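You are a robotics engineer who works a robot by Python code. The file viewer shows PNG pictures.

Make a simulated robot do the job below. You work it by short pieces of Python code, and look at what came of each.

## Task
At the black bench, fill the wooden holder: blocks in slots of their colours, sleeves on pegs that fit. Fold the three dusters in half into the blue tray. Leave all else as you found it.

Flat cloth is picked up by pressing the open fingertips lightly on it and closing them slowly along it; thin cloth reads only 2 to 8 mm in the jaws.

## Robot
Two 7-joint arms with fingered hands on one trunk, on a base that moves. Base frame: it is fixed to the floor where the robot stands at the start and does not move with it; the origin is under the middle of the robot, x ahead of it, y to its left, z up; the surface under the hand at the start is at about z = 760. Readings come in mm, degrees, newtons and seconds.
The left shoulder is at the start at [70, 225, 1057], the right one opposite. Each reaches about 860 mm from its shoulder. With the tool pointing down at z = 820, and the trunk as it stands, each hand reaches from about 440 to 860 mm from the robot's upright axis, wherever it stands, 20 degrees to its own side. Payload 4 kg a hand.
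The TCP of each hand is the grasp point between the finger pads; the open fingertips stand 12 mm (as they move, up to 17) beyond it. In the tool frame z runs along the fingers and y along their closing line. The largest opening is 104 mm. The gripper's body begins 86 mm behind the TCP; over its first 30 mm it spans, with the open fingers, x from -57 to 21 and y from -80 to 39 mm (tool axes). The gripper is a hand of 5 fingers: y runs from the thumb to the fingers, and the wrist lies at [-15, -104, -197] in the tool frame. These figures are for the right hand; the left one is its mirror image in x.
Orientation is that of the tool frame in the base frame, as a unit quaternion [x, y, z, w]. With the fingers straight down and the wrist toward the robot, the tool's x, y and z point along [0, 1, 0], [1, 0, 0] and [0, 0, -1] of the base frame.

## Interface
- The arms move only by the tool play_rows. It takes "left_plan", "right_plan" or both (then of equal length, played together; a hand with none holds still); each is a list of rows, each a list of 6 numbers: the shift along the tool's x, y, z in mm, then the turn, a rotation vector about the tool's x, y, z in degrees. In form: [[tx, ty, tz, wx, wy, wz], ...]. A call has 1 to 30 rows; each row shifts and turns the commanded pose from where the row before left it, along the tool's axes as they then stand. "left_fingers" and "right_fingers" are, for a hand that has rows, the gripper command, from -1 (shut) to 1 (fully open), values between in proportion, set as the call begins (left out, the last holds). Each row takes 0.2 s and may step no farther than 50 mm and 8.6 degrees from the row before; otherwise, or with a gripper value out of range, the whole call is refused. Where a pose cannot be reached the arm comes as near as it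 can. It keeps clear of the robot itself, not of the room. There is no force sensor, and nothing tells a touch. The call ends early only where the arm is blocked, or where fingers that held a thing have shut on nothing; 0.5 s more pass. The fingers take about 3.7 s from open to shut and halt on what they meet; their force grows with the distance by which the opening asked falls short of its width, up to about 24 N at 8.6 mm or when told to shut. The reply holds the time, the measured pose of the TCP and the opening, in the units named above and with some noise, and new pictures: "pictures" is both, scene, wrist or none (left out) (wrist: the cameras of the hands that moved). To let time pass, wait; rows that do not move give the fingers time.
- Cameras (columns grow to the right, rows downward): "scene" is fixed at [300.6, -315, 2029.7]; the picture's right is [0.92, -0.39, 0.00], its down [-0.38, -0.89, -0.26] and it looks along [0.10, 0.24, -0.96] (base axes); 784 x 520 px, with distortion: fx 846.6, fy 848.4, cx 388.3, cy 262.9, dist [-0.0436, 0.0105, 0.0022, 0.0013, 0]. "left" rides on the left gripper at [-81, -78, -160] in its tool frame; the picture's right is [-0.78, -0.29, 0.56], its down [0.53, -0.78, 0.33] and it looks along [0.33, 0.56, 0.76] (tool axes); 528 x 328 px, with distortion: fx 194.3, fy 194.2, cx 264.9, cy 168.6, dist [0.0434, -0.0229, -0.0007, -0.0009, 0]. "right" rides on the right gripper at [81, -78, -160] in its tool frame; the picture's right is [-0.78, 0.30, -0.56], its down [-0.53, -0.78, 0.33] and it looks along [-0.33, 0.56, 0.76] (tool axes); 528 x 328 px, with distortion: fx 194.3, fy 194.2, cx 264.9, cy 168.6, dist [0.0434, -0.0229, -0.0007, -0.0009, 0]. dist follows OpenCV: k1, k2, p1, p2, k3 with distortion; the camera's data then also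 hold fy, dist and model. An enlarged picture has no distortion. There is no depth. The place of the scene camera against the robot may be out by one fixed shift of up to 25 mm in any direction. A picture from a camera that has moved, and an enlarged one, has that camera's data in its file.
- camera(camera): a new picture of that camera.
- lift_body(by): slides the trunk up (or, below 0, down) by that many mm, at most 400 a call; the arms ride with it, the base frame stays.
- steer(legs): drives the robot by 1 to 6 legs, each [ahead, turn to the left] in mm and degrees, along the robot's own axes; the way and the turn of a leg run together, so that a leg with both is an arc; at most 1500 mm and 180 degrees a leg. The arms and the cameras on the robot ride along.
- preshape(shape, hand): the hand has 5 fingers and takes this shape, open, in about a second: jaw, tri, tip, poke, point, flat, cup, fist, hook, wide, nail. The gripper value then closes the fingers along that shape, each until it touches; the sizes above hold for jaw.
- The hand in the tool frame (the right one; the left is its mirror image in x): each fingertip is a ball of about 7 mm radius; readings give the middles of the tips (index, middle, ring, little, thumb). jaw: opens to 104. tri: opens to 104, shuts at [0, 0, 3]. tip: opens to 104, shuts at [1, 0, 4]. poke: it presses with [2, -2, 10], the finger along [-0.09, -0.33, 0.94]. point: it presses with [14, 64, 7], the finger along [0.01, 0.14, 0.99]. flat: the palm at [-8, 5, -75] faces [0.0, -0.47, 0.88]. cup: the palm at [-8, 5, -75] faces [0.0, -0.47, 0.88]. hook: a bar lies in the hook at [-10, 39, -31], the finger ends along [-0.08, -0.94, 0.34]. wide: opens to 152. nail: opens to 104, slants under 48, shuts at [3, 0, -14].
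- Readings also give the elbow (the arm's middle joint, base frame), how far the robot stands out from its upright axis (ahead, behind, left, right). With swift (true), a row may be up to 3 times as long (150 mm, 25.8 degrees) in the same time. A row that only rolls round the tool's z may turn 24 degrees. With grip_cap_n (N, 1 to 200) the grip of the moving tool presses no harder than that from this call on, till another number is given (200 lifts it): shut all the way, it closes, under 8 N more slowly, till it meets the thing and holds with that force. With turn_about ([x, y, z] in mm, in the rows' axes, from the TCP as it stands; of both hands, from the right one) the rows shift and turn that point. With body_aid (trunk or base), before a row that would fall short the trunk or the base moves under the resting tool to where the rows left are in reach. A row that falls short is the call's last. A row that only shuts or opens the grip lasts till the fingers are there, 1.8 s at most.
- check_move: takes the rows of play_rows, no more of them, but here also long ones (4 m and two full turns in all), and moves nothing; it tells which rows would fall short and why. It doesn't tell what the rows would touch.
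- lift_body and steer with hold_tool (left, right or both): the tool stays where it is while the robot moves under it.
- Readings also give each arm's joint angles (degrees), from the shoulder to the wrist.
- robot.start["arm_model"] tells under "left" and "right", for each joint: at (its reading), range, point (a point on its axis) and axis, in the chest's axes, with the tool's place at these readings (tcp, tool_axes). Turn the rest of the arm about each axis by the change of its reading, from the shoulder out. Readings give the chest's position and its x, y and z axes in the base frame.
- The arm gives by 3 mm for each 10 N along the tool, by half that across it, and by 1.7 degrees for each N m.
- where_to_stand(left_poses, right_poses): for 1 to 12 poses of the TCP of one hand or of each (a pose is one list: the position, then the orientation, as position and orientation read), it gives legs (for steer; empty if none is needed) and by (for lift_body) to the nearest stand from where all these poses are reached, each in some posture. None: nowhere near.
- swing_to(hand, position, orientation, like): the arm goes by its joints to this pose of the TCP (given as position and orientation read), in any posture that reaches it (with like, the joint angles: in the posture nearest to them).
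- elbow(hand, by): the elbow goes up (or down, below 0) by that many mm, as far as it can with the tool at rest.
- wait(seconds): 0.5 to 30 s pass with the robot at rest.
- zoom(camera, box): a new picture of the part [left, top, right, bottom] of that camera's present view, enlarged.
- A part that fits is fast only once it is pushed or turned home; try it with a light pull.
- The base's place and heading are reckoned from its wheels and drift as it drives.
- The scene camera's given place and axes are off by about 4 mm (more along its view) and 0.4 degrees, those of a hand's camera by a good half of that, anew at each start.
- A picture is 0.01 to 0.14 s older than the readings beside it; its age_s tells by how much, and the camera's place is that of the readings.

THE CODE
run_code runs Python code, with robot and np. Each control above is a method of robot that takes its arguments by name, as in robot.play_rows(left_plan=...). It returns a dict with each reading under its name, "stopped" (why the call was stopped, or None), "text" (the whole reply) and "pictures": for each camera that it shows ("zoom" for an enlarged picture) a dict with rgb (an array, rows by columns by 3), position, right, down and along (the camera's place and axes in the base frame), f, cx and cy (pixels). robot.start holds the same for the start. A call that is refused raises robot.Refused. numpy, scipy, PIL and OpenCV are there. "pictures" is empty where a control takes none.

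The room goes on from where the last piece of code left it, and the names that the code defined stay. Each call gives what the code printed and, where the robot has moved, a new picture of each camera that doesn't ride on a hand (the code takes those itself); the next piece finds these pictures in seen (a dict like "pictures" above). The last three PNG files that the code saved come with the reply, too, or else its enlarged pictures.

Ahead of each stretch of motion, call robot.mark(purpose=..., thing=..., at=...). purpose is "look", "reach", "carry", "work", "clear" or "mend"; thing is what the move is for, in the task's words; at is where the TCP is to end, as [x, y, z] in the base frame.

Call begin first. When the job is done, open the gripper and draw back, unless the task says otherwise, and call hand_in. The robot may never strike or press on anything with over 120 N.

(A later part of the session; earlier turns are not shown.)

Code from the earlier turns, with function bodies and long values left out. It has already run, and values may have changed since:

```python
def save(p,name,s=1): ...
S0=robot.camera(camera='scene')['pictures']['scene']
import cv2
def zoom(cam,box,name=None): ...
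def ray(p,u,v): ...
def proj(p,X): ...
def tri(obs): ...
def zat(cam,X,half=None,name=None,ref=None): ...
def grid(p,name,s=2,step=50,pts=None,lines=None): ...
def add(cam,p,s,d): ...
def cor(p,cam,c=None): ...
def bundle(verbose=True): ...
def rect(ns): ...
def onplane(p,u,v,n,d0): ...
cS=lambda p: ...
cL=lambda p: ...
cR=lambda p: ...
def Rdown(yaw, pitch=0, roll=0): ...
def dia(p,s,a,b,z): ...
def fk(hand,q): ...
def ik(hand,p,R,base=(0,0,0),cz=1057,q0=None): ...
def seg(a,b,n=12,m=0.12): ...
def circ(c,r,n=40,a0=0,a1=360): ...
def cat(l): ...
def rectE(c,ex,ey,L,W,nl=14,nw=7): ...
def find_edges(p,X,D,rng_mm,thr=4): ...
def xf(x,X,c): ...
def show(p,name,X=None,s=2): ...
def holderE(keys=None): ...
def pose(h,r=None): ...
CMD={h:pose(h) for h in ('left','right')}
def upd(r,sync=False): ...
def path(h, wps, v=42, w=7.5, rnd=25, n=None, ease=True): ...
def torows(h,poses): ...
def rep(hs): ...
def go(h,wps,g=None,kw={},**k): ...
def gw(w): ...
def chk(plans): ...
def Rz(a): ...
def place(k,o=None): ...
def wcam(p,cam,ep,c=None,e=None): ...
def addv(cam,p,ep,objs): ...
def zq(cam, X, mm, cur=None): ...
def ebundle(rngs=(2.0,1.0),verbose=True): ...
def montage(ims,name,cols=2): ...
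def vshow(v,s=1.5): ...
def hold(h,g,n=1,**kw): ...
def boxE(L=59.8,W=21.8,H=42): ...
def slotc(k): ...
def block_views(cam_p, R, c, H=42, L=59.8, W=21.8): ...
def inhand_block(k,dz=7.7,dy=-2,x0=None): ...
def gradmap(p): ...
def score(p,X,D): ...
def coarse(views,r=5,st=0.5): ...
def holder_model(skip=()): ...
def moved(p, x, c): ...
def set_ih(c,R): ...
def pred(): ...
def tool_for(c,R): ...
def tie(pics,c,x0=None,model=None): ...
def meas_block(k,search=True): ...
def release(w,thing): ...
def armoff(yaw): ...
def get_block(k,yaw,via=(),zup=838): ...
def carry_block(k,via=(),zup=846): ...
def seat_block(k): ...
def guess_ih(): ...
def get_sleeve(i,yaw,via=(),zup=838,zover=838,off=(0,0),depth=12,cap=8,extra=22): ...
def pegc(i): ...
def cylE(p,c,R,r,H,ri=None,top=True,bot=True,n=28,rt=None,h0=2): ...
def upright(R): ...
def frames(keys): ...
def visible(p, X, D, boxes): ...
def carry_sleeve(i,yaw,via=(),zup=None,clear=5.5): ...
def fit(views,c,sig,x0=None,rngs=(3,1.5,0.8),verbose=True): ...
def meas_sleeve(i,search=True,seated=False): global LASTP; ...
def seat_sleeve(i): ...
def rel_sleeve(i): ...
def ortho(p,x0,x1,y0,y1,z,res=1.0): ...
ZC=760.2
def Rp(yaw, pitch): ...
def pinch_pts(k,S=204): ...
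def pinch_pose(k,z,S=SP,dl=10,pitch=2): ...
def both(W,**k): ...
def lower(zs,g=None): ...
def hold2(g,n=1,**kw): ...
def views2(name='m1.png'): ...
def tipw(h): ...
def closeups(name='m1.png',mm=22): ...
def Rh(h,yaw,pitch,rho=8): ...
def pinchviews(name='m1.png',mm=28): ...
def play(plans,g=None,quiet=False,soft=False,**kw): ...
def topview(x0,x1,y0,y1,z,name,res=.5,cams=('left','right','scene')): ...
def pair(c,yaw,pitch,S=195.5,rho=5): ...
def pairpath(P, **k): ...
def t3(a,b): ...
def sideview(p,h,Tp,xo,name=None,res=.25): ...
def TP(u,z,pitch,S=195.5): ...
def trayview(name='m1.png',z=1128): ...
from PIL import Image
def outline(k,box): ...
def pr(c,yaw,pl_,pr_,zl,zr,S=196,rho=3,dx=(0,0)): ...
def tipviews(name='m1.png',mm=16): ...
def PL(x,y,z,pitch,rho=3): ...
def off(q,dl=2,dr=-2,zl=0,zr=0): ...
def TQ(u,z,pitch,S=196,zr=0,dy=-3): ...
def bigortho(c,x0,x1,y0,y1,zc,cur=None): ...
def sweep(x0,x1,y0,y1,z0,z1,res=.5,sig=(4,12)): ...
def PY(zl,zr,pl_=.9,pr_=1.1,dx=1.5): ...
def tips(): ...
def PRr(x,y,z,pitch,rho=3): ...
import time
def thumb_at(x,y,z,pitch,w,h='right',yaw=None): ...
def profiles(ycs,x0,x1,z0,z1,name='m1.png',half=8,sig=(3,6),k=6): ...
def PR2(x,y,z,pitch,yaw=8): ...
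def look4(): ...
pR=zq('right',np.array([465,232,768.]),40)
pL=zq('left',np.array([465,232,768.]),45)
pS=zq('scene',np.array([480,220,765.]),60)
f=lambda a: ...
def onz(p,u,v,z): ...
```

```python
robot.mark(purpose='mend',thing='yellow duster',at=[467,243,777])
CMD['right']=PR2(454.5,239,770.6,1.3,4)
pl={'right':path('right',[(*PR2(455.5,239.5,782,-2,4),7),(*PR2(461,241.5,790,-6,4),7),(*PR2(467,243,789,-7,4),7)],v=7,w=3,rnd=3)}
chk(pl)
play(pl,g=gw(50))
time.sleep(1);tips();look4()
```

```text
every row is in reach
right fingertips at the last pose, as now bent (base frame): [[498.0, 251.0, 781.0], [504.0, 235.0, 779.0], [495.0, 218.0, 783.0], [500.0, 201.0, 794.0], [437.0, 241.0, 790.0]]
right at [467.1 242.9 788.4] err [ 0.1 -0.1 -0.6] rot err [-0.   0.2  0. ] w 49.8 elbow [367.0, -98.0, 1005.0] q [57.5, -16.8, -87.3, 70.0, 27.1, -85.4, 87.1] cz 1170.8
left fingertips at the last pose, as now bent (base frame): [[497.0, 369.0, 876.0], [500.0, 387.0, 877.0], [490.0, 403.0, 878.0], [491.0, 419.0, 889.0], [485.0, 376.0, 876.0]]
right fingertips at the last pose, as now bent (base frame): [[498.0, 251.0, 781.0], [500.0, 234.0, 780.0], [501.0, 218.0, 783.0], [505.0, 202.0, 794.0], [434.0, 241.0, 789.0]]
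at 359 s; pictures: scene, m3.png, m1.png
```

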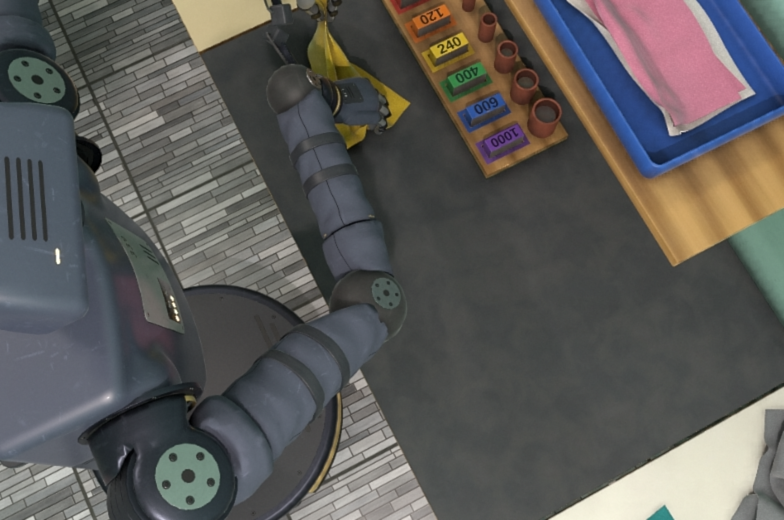

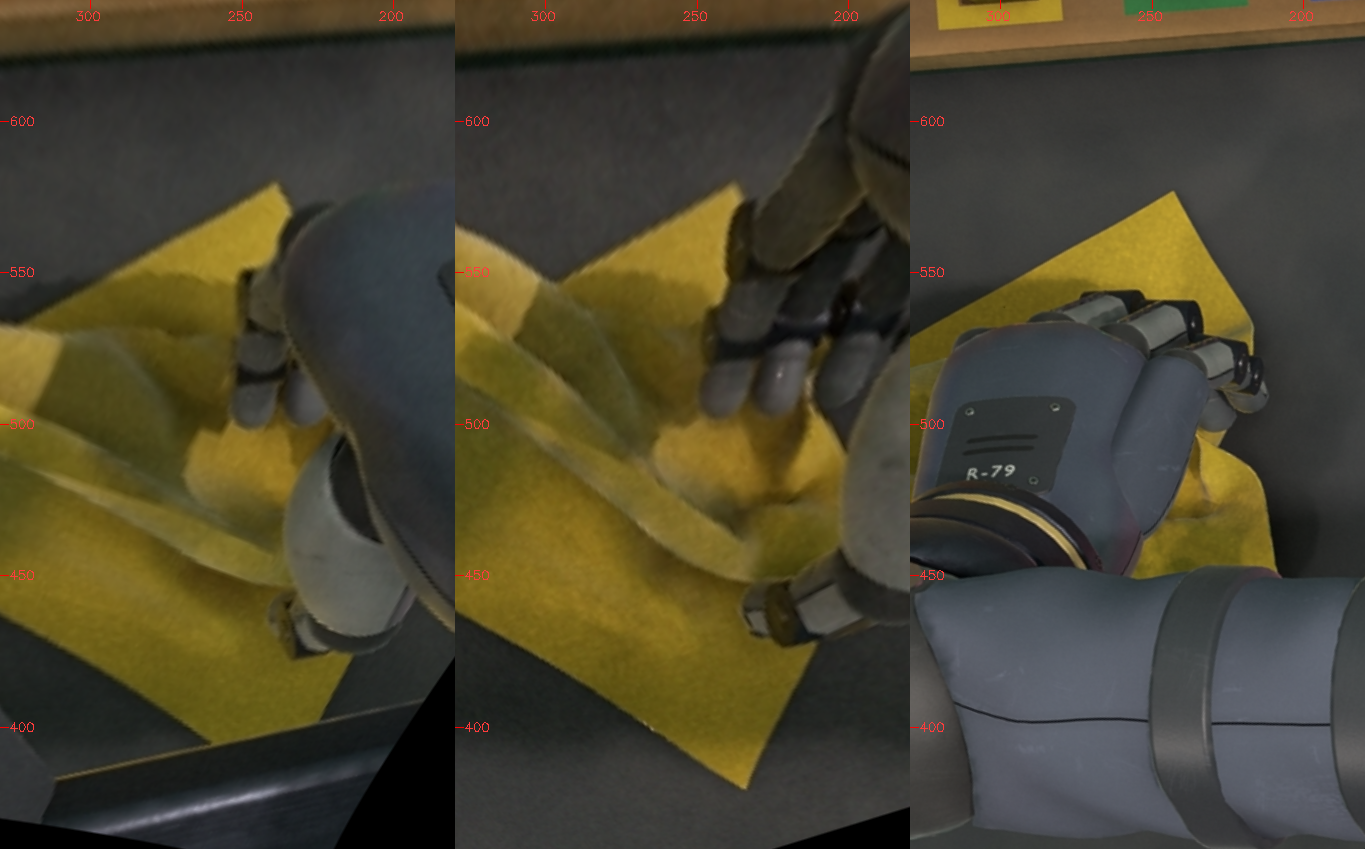

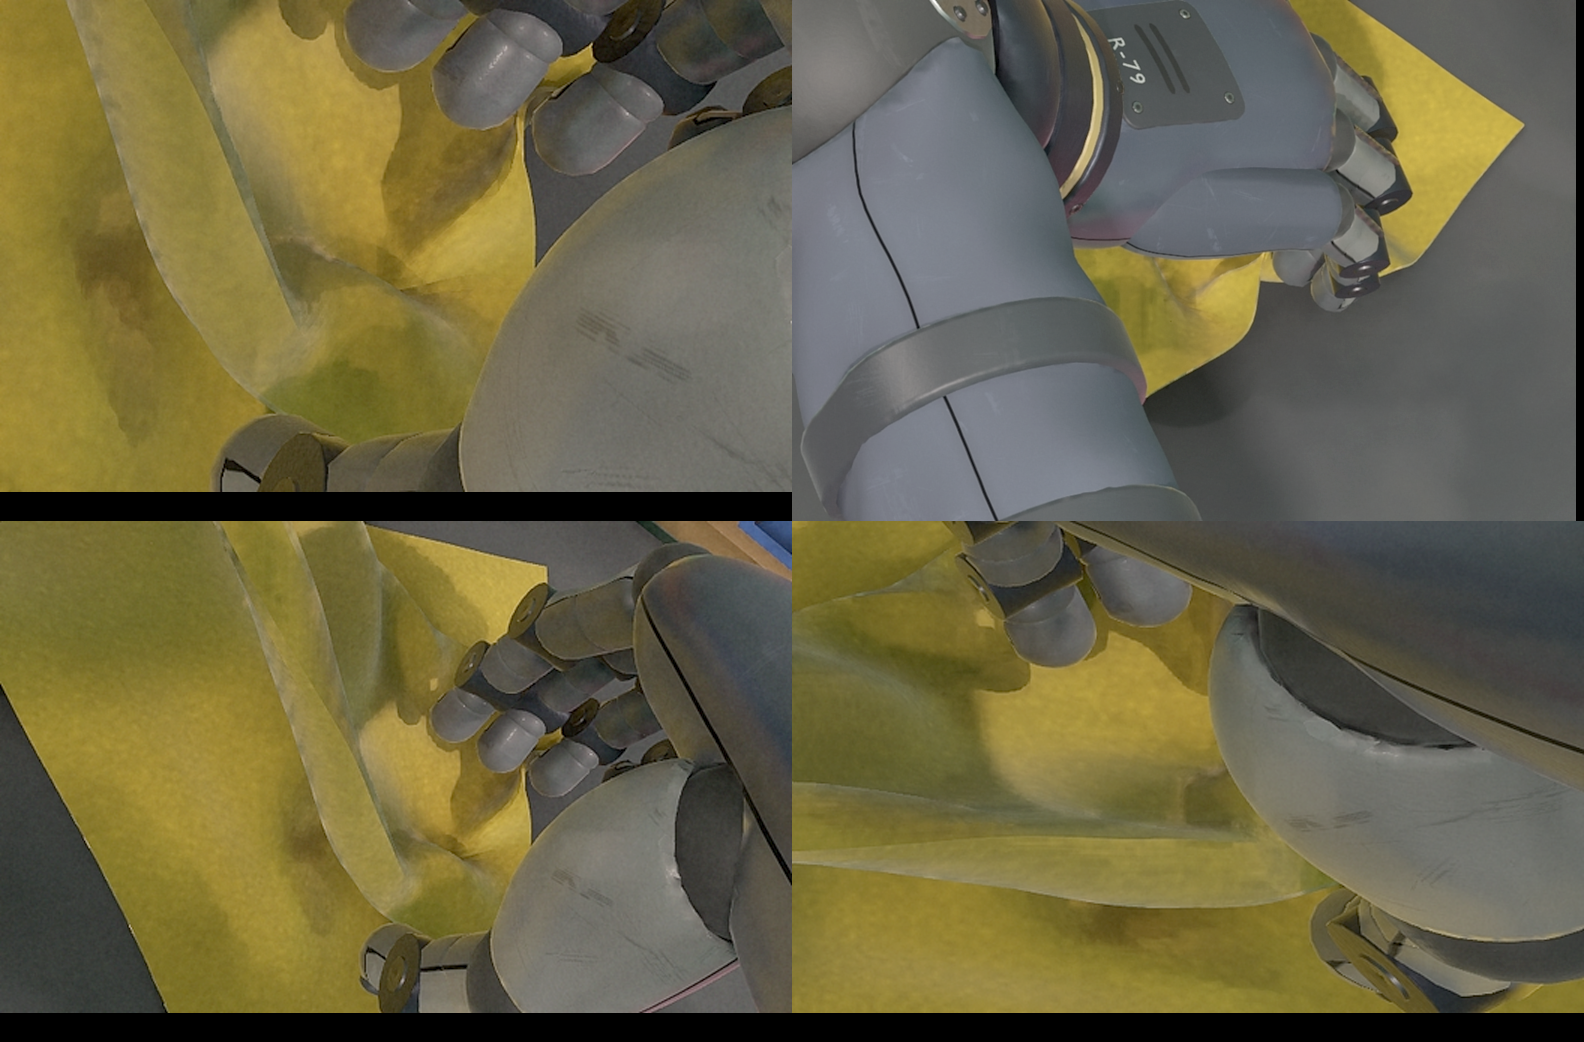

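```python
X=pose('right')[0]
pR=zq('right',X+[0,-4,4],32);pL=zq('left',X+[0,5,0],42)
f=lambda a:(a+.5)/1.5-.5
for nm,a,b in (('kink back',(300,322),(458,314)),('kink front',(255,395),(500,378)),('front mid',(140,225),(300,383))):
    print(nm,tri([(cR(pR),f(a[0]),f(a[1])),(cL(pL),f(b[0]),f(b[1]))]))
print(pR['position'],pL['position'])
profiles([240,248,256,266],420,540,755,805,half=6)
```

```text
kink back (array([453.1, 245.4, 791. ]), [0.6, 0.6])
kink front (array([442.9, 245.6, 789. ]), [0.5, 0.5])
front mid (array([449.8, 271.4, 799.9]), [0.2, 0.2])
[405.4 310.8 960.6] [ 417.6  296.4 1041.4]
at 359 s; pictures: m1.png
```

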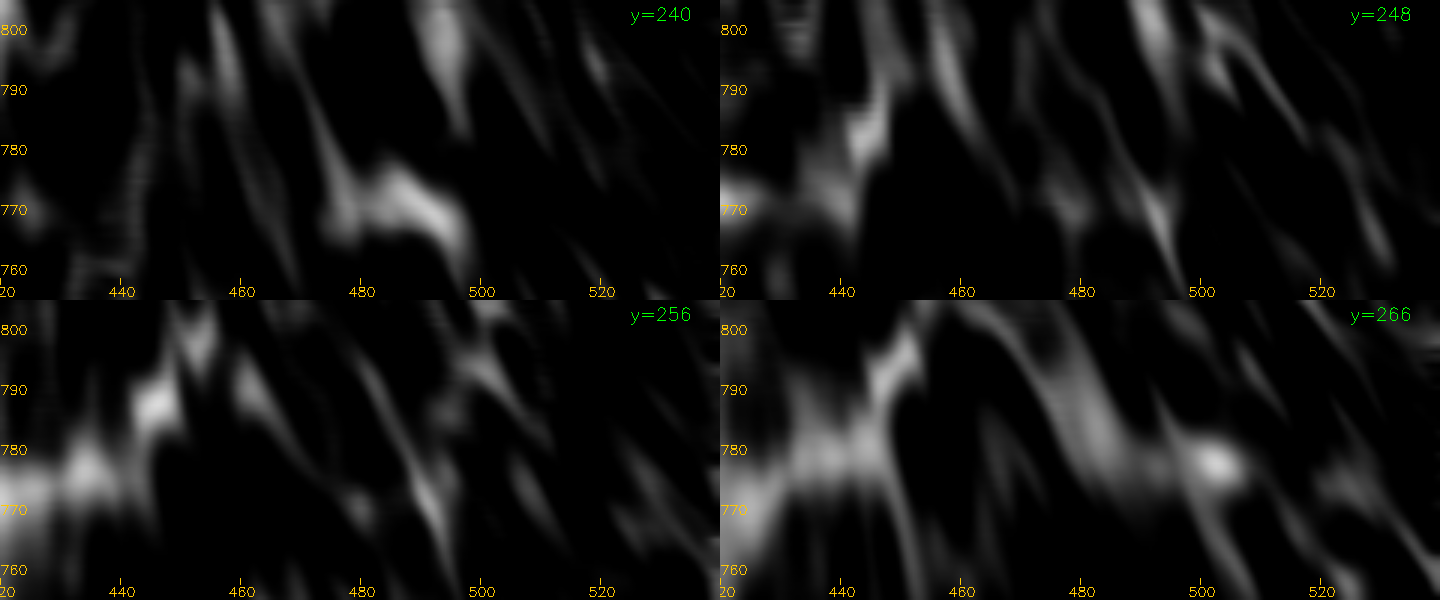

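```python
robot.mark(purpose='reach',thing='yellow duster',at=[465.5,243,777])
play({'right':[PR2(466.5,243,786.5,-7,4),PR2(466,243,782.5,-7,4),PR2(465.5,243,779,-7,4),PR2(465.5,243,776.6,-7,4)]},g=gw(55),grip_cap_n=20)
tips()
robot.mark(purpose='work',thing='yellow duster',at=[478,244,775])
ps=[PR2(465.5+d,243+d*.07,776.6-d*.13,-7,4) for d in (2.6,5.2,7.8,10.4,12.5)]
play({'right':ps},g=gw(30))
time.sleep(.8);tips();look4()
```

```text
right at [465.7 243.1 776.8] err [0.2 0.1 0.2] rot err [ 0.   0.  -0.1] w 54.3 elbow [363.0, -97.0, 1000.0] q [56.4, -17.0, -88.1, 68.8, 26.0, -84.1, 87.4] cz 1170.8
left fingertips at the last pose, as now bent (base frame): [[497.0, 369.0, 876.0], [500.0, 387.0, 877.0], [490.0, 403.0, 878.0], [491.0, 419.0, 889.0], [485.0, 376.0, 876.0]]
right fingertips at the last pose, as now bent (base frame): [[498.0, 251.0, 768.0], [499.0, 234.0, 767.0], [502.0, 218.0, 770.0], [506.0, 202.0, 781.0], [429.0, 239.0, 777.0]]
right at [477.7 244.3 774.1] err [-0.3  0.4 -0.9] rot err [-0.   0.2  0. ] w 19.4 elbow [363.0, -95.0, 1002.0] q [56.7, -17.4, -87.4, 66.1, 26.4, -82.3, 85.7] cz 1170.8
left fingertips at the last pose, as now bent (base frame): [[497.0, 369.0, 876.0], [500.0, 387.0, 877.0], [490.0, 403.0, 878.0], [491.0, 419.0, 889.0], [485.0, 376.0, 876.0]]
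right fingertips at the last pose, as now bent (base frame): [[491.0, 251.0, 770.0], [494.0, 234.0, 768.0], [490.0, 217.0, 772.0], [495.0, 202.0, 782.0], [464.0, 244.0, 774.0]]
at 362 s; pictures: scene, m3.png, m1.png
```

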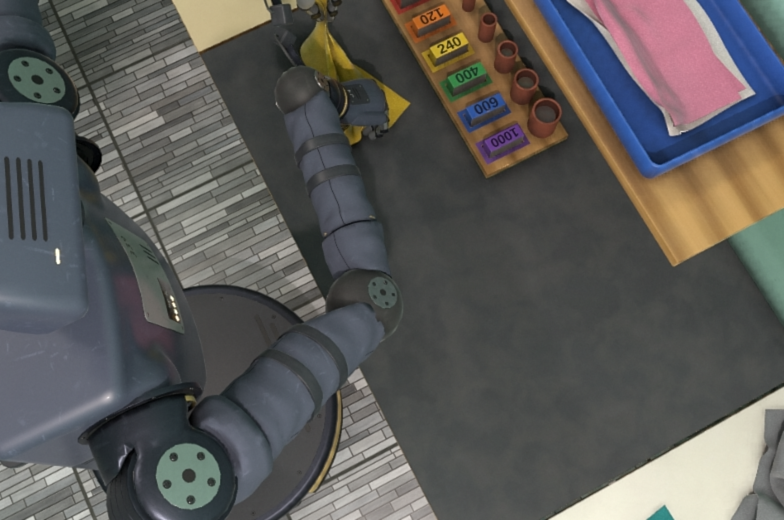

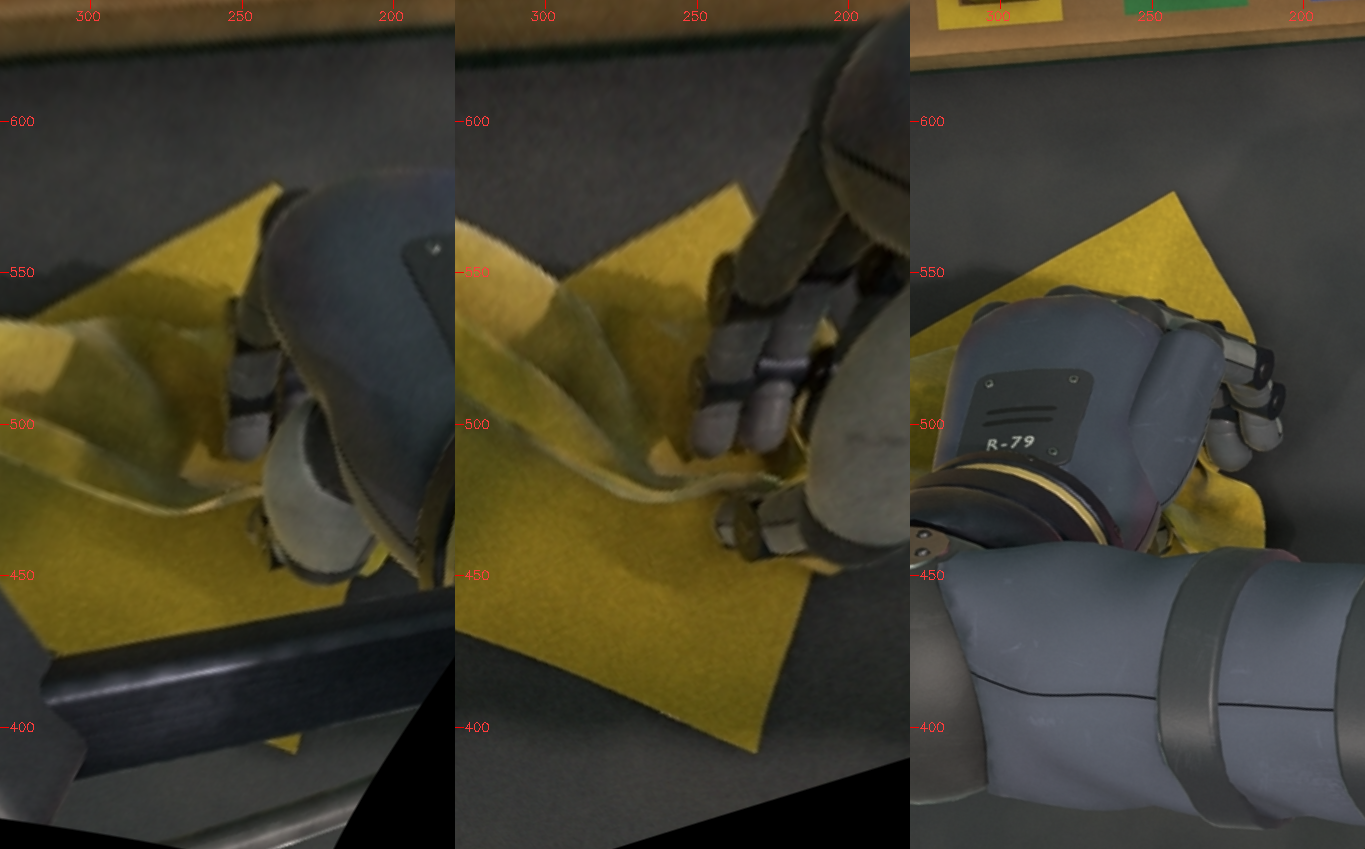

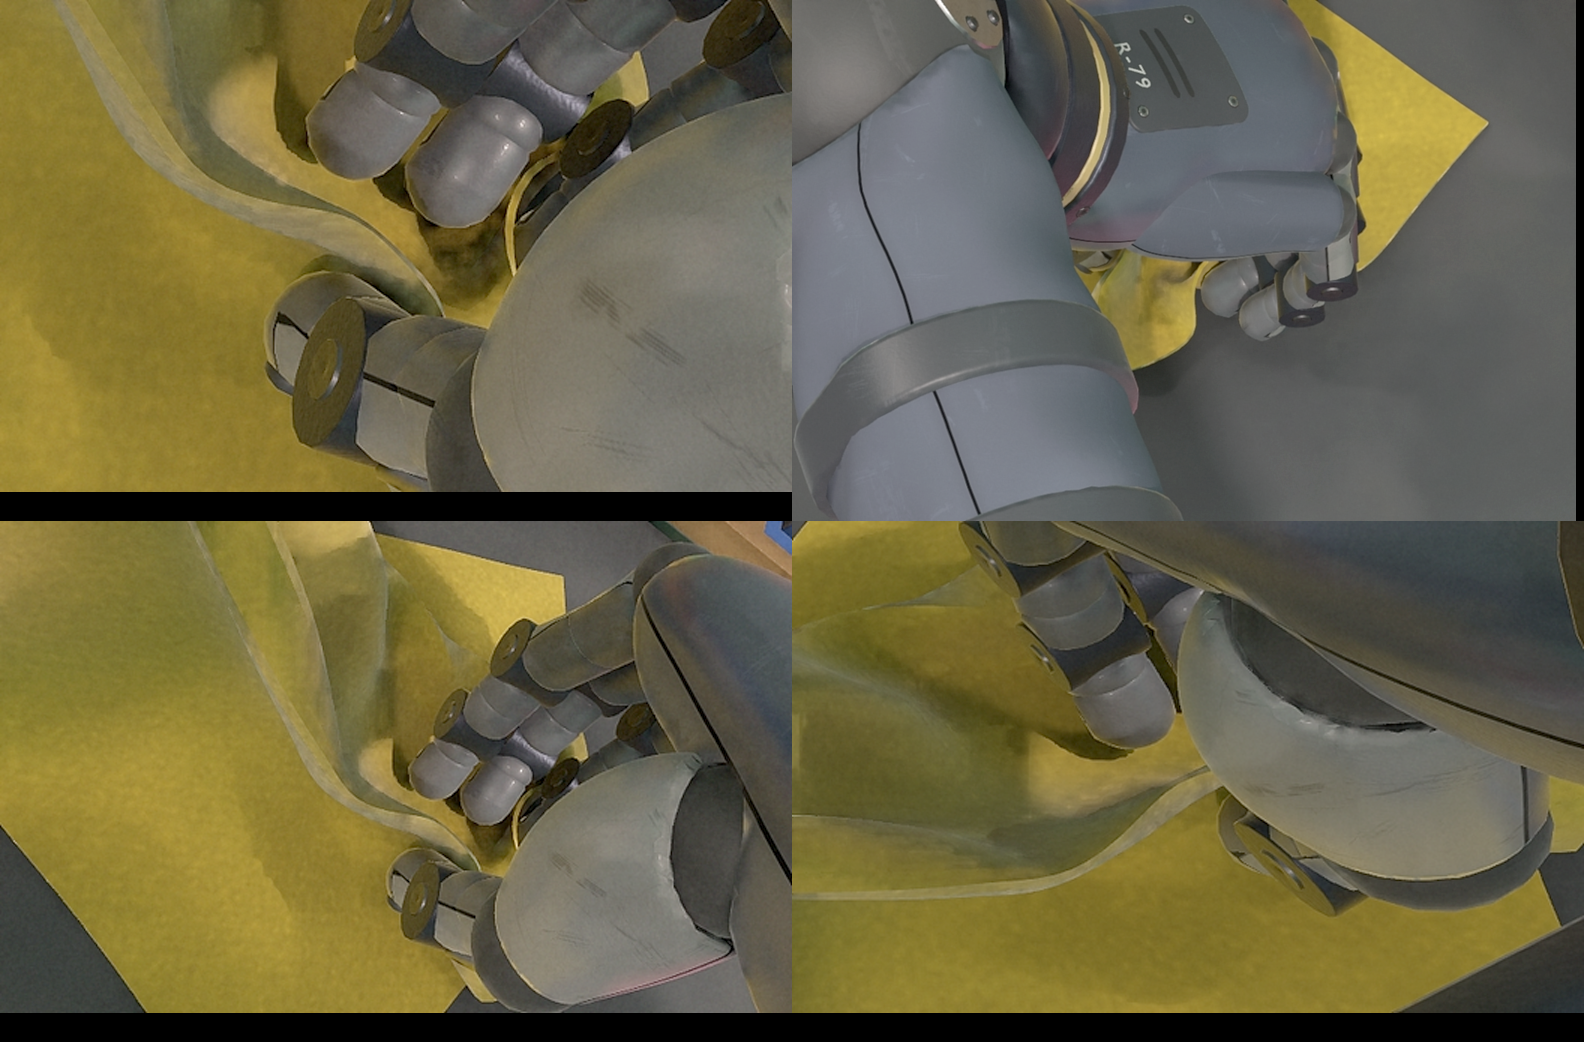

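```python
im=ortho(cS(S0),330,680,130,520,ZC,.5)[0].copy()
m=((im[...,0].astype(int)-im[...,2]>70)&(im[...,1].astype(int)-im[...,2]>60)&(abs(im[...,0].astype(int)-im[...,1])<45)).astype(np.uint8)
n,lab,st,_=cv2.connectedComponentsWithStats(m);k=1+np.argmax(st[1:,4]);print(cv2.minAreaRect(np.argwhere(lab==k)[:,::-1].astype(np.float32)))
Image.fromarray(im).save('m2.png')
X=pose('right')[0]
pR=zq('right',X+[0,15,8],45);pL=zq('left',X+[0,15,8],45)
montage([np.clip((show(p,None,None,1.5)/255.)**.7*255,0,255).astype(np.uint8) for p in (pR,pL)],'m3.png')
print(pR['position'],pL['position'])
profiles([246,254,262,275],430,550,755,815,half=5)
```

```text
((402.7711181640625, 448.4382019042969), (504.042236328125, 507.48199462890625), 88.00211334228516)
[415.9 311.9 946.4] [ 417.6  296.5 1041.3]
at 362 s; pictures: m2.png, m3.png, m1.png
```

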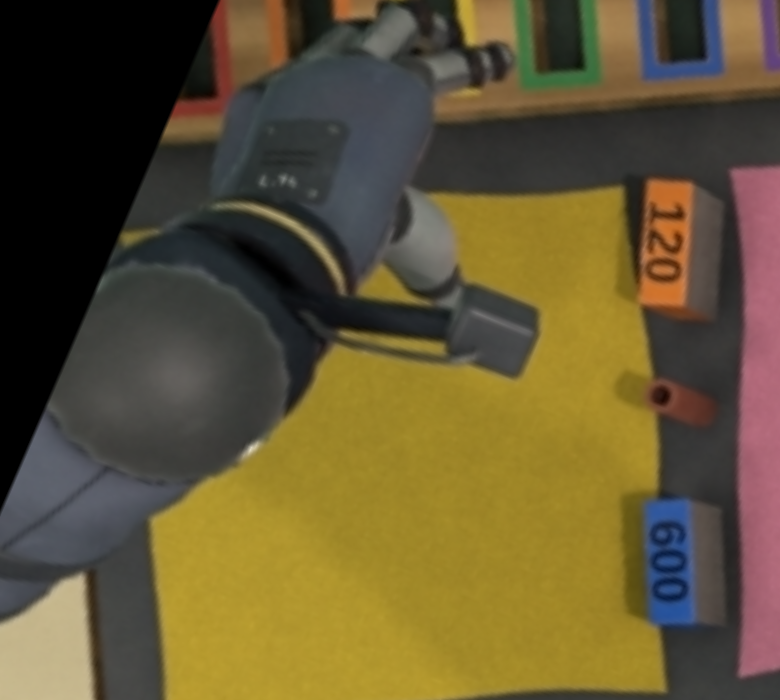

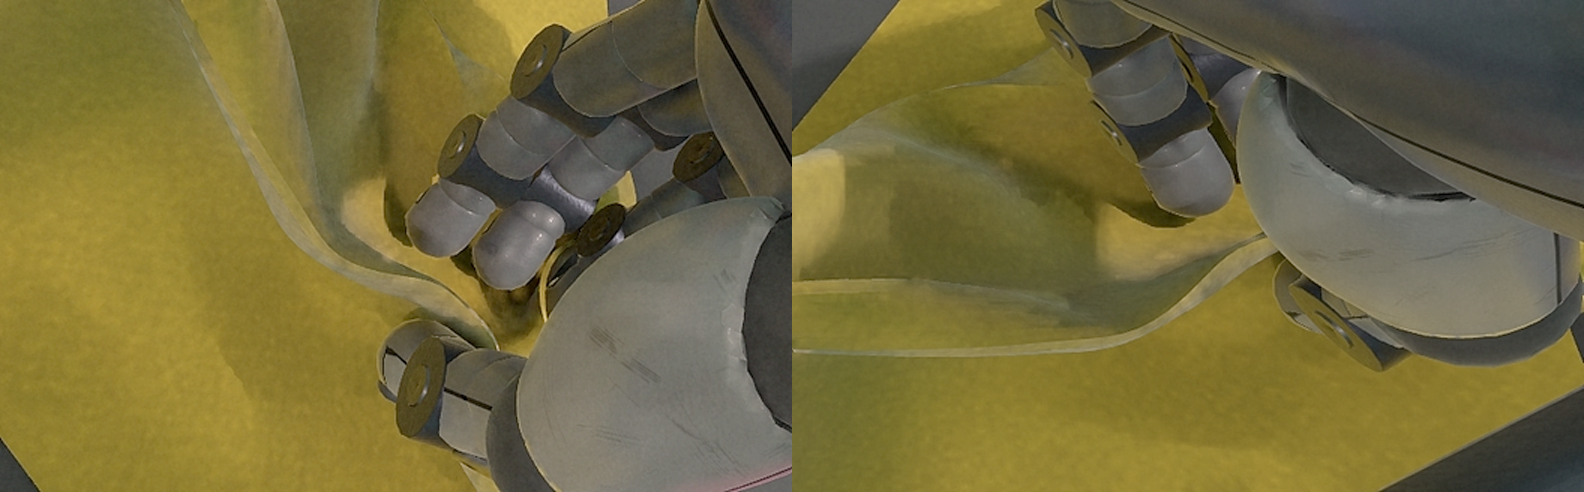

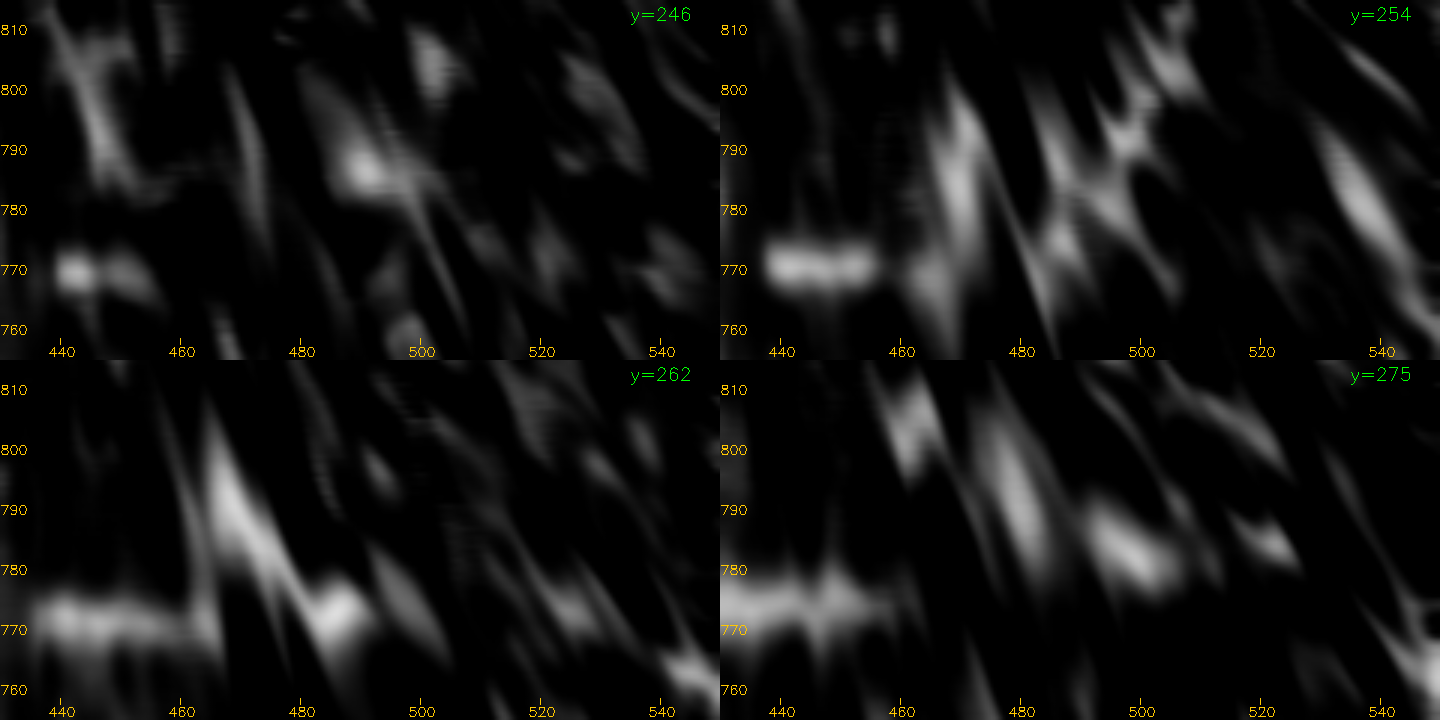

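```python
robot.mark(purpose='reach',thing='yellow duster',at=[487,245,774])
ps=[PR2(478.8,244.2,776.5,-4,4),PR2(480.5,244.3,779,0,4),PR2(483,244.5,781,3,4),PR2(485.5,244.7,781.5,3,4),PR2(487,244.8,781,1,4),PR2(487.3,244.8,778.5,-3,4),PR2(487.3,244.8,775.5,-7,4),PR2(487.3,244.8,773.2,-9,4)]
chk({'right':ps})
play({'right':ps[:1]},quiet=True)
play({'right':ps[1:]},g=gw(34))
time.sleep(.8);tips();look4()
```

```text
every row is in reach
right fingertips at the last pose, as now bent (base frame): [[500.0, 252.0, 768.0], [503.0, 235.0, 765.0], [500.0, 218.0, 769.0], [504.0, 203.0, 780.0], [473.0, 245.0, 773.0]]
right at [488.3 244.7 775.7] err [ 1.  -0.1  2.5] rot err [ 0.  -0.3  0.1] w 32.9 elbow [368.9, -91.0, 1015.0] q [59.5, -18.0, -88.6, 62.8, 31.5, -79.8, 84.8] cz 1171.0
left fingertips at the last pose, as now bent (base frame): [[497.0, 369.0, 876.0], [500.0, 387.0, 877.0], [490.0, 403.0, 878.0], [491.0, 419.0, 889.0], [485.0, 376.0, 876.0]]
right fingertips at the last pose, as now bent (base frame): [[510.0, 252.0, 765.0], [511.0, 235.0, 765.0], [512.0, 219.0, 767.0], [517.0, 203.0, 778.0], [462.0, 243.0, 774.0]]
at 365 s; pictures: scene, m3.png, m1.png
```

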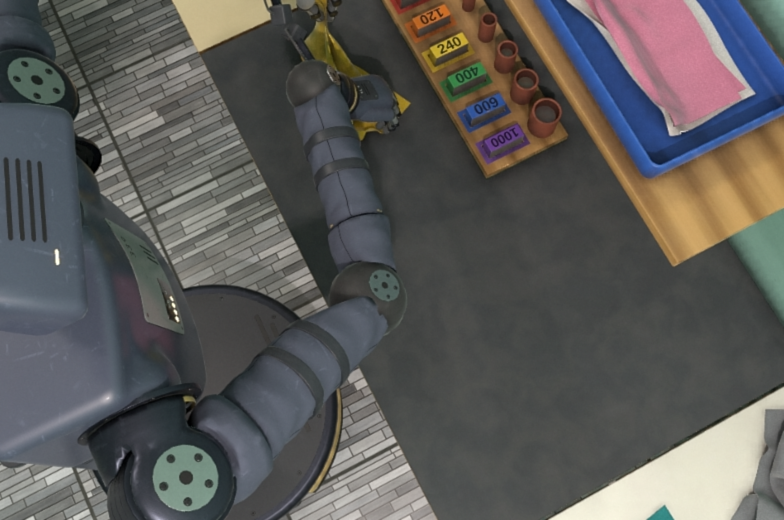

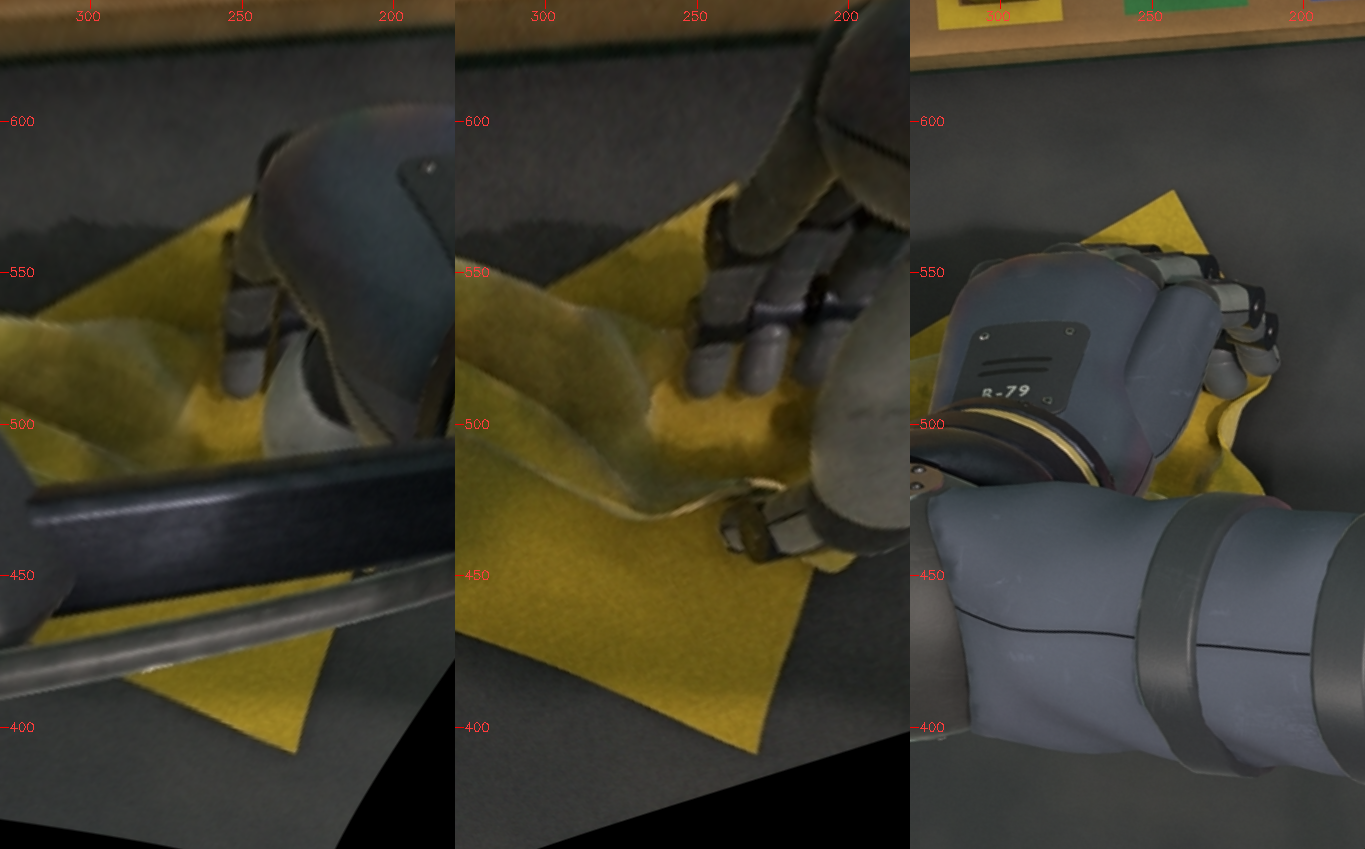

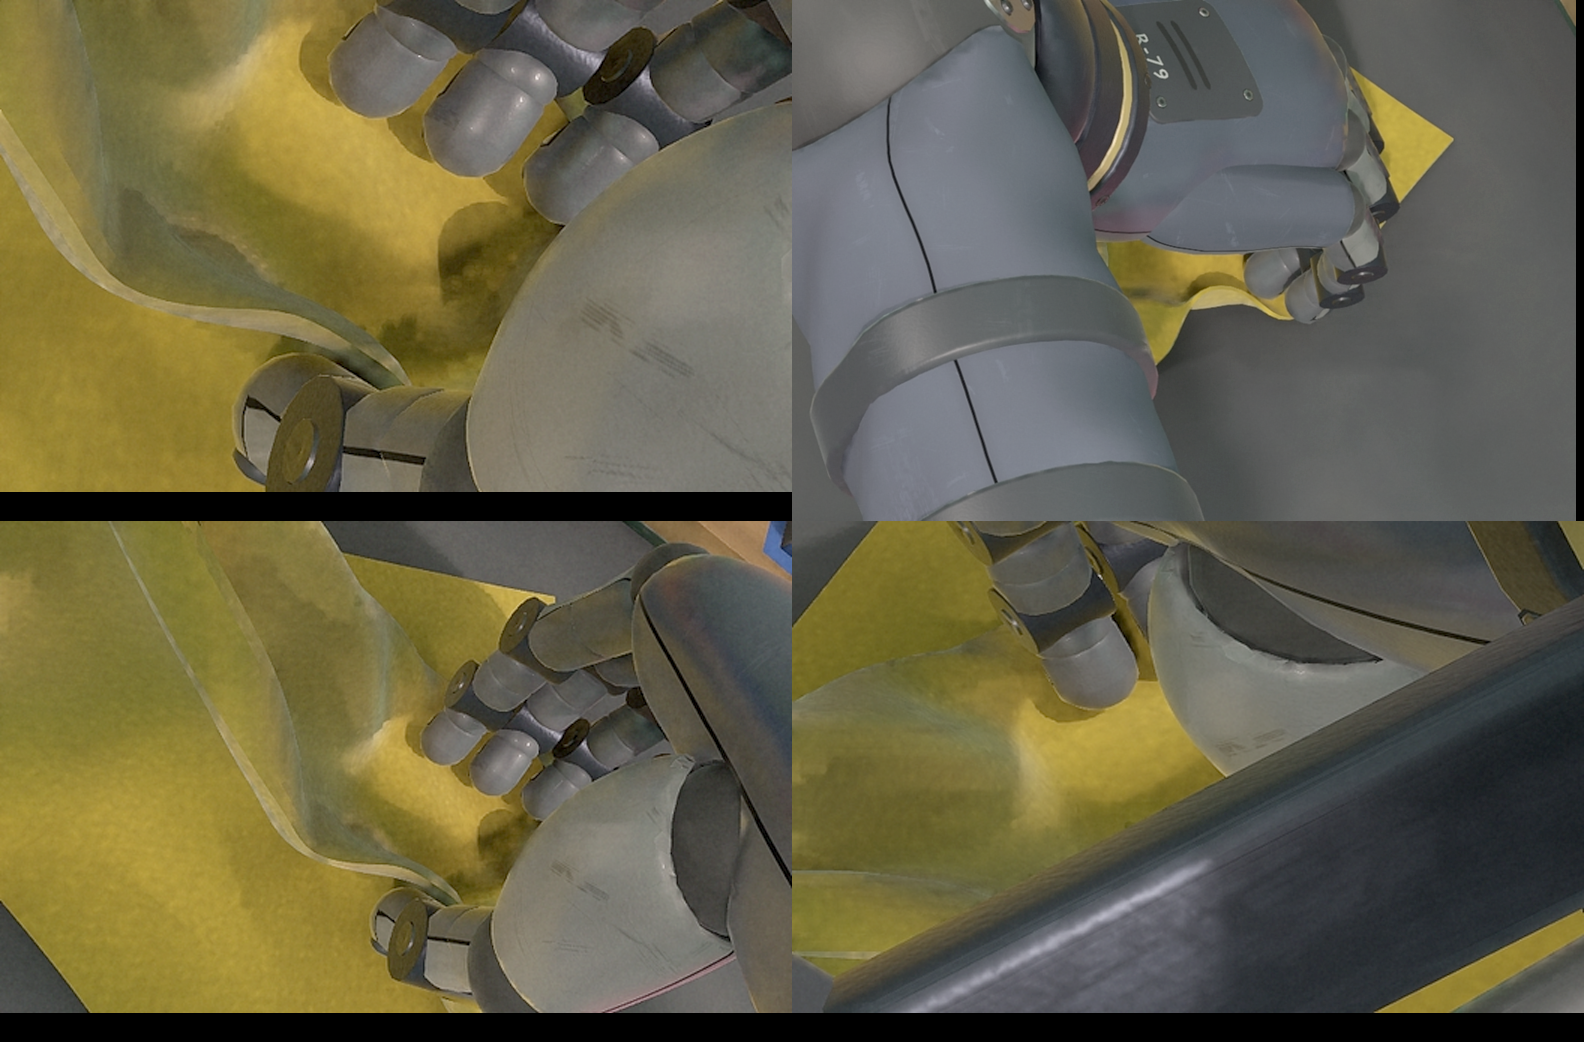

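```python
robot.mark(purpose='work',thing='yellow duster',at=[492,245,771])
play({'right':[PR2(487,244.6,779.5,-9,4),PR2(482,244,780.5,-9,4),PR2(477,243.5,779.5,-9,4),PR2(476.5,243.5,774.2,-9,4)]})
tips()
ps=[PR2(476.5+d,243.5+d*.07,774.2-d*.21,-9-d*.1,4) for d in (2.2,4.6,7,9.4,11.8,14,15.5,16,16,16)]
play({'right':ps},g=-1,grip_cap_n=20,soft=True)
time.sleep(1.5);tips();look4()
```

```text
right at [477.1 243.4 775.9] err [ 0.6 -0.1  1.7] rot err [ 0.  -0.1  0.2] w 33.2 elbow [369.0, -94.0, 1011.0] q [58.8, -17.4, -88.8, 65.5, 30.7, -81.4, 86.0] cz 1171.0
left fingertips at the last pose, as now bent (base frame): [[497.0, 369.0, 876.0], [500.0, 387.0, 877.0], [490.0, 403.0, 878.0], [491.0, 419.0, 889.0], [485.0, 376.0, 876.0]]
right fingertips at the last pose, as now bent (base frame): [[499.0, 251.0, 766.0], [500.0, 234.0, 765.0], [502.0, 218.0, 768.0], [507.0, 202.0, 779.0], [451.0, 242.0, 775.0]]
right at [494.  245.6 773.6] err [1.5 1.  2.8] rot err [0.1 0.1 0.1] w 0.0 elbow [374.0, -88.0, 1028.0] q [62.0, -18.5, -90.9, 59.9, 36.9, -77.1, 84.5] cz 1171.7
left fingertips at the last pose, as now bent (base frame): [[497.0, 369.0, 876.0], [500.0, 387.0, 877.0], [490.0, 403.0, 878.0], [491.0, 419.0, 889.0], [485.0, 376.0, 877.0]]
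right fingertips at the last pose, as now bent (base frame): [[498.0, 254.0, 765.0], [497.0, 232.0, 765.0], [494.0, 216.0, 769.0], [498.0, 201.0, 780.0], [488.0, 244.0, 767.0]]
at 369 s; pictures: scene, m3.png, m1.png
```

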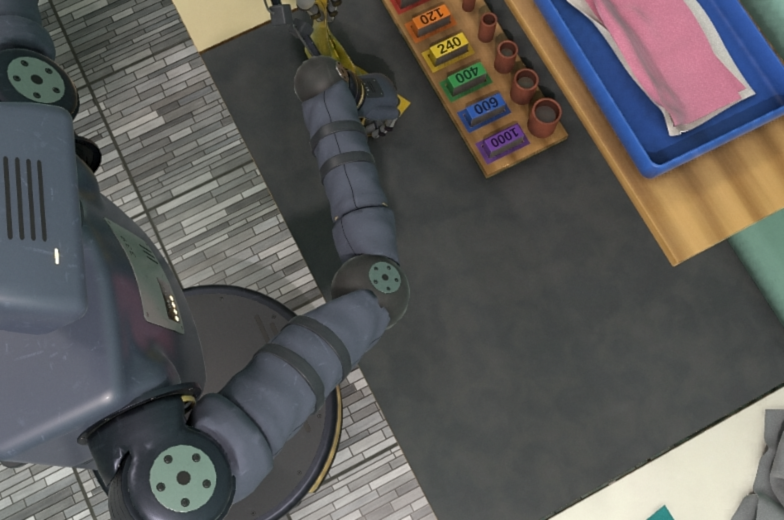

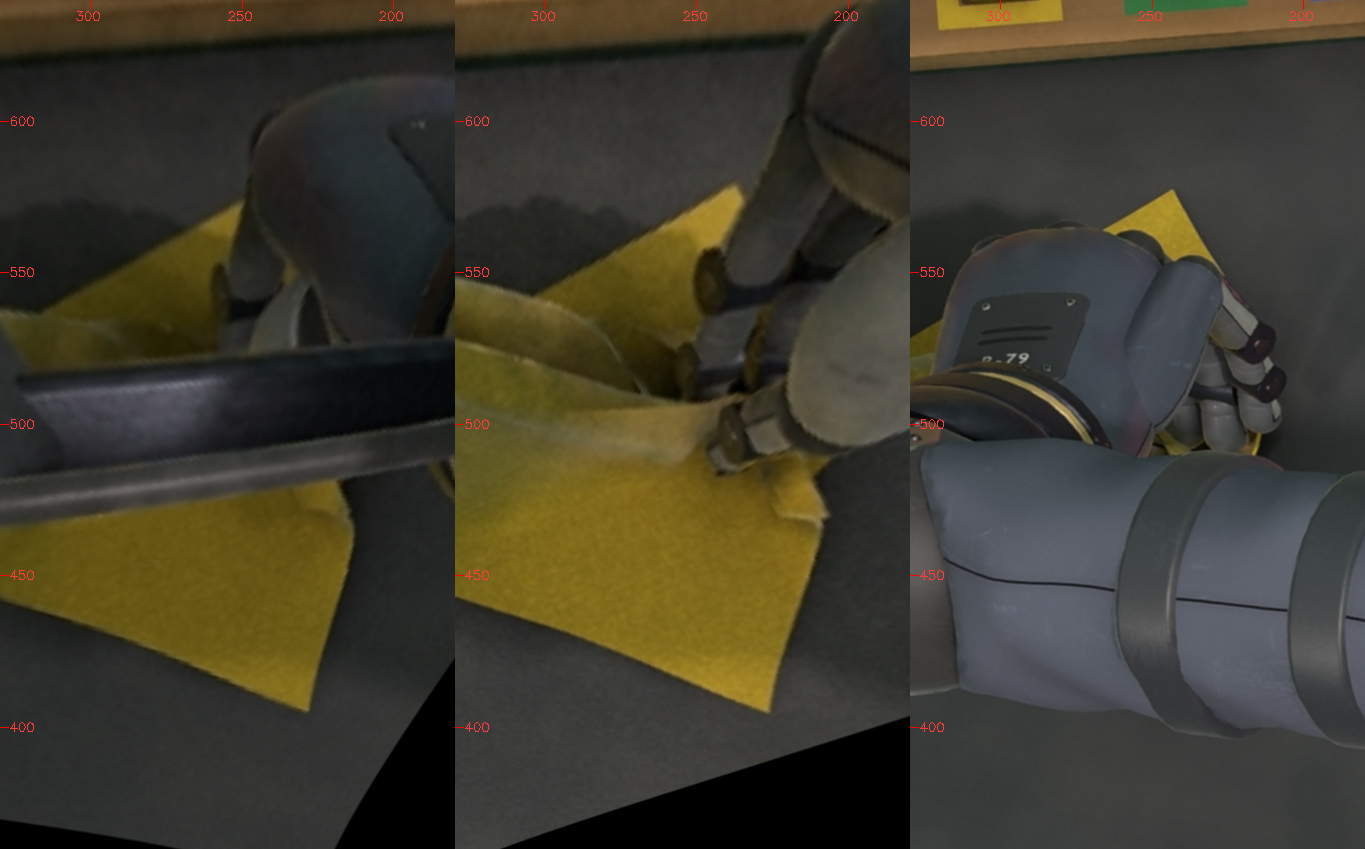

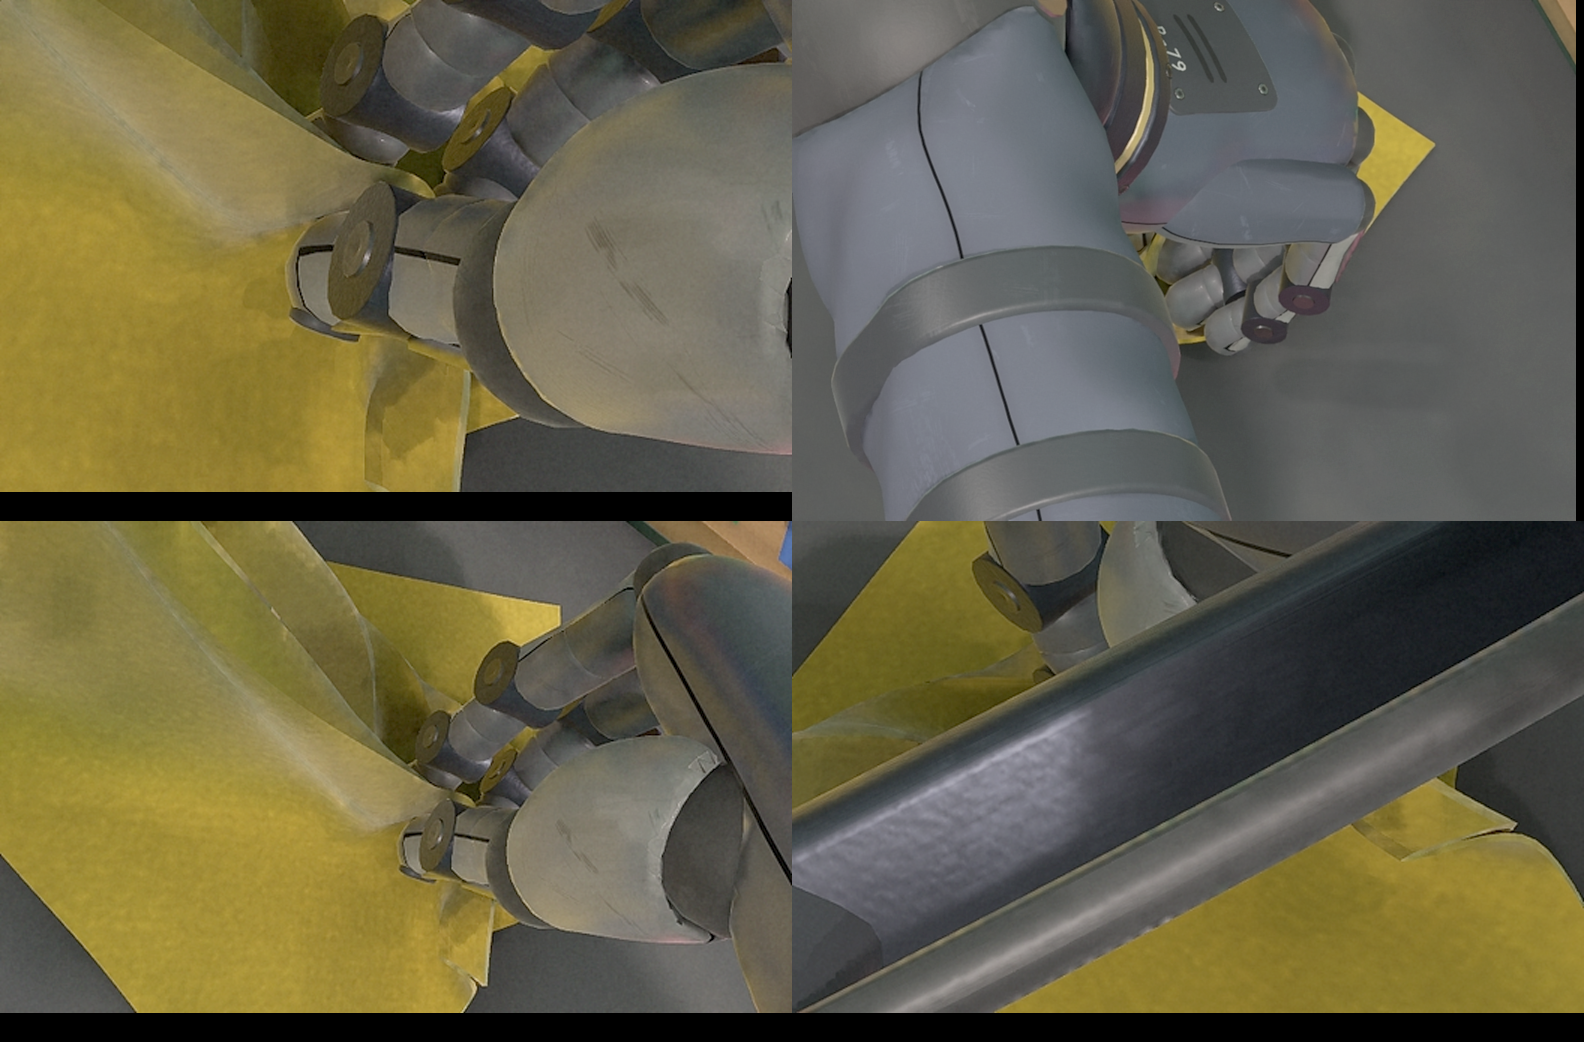

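```python
robot.mark(purpose='carry',thing='yellow duster',at=[497,216,815])
pl={'right':path('right',[(*PR2(494,244,782,-9,4),6),(np.array([497,216,815.]),Rh('right',4.5,-2,6),10)],v=10,w=3,rnd=6)}
chk(pl)
play(pl,g=-1,soft=True)
time.sleep(.6);tips()
topview(360,640,140,330,ZC,'m3.png',.4,('left','right','scene'))
pinchviews('m1.png',45)
```

```text
every row is in reach
right fingertips at the last pose, as now bent (base frame): [[503.0, 226.0, 811.0], [503.0, 204.0, 809.0], [499.0, 188.0, 811.0], [502.0, 172.0, 822.0], [493.0, 216.0, 810.0]]
right at [497.3 216.6 814.2] err [ 0.3  0.6 -0.8] rot err [-0.3  0.1 -0. ] w 0.0 elbow [396.0, -136.0, 1032.0] q [64.3, -9.6, -91.4, 78.9, 29.6, -82.5, 92.7] cz 1171.7
left fingertips at the last pose, as now bent (base frame): [[497.0, 369.0, 876.0], [500.0, 387.0, 877.0], [490.0, 403.0, 878.0], [491.0, 419.0, 889.0], [485.0, 376.0, 877.0]]
right fingertips at the last pose, as now bent (base frame): [[506.0, 221.0, 809.0], [503.0, 204.0, 808.0], [499.0, 188.0, 811.0], [502.0, 172.0, 822.0], [494.0, 215.0, 810.0]]
at 371 s; pictures: scene, m3.png, m1.png
```

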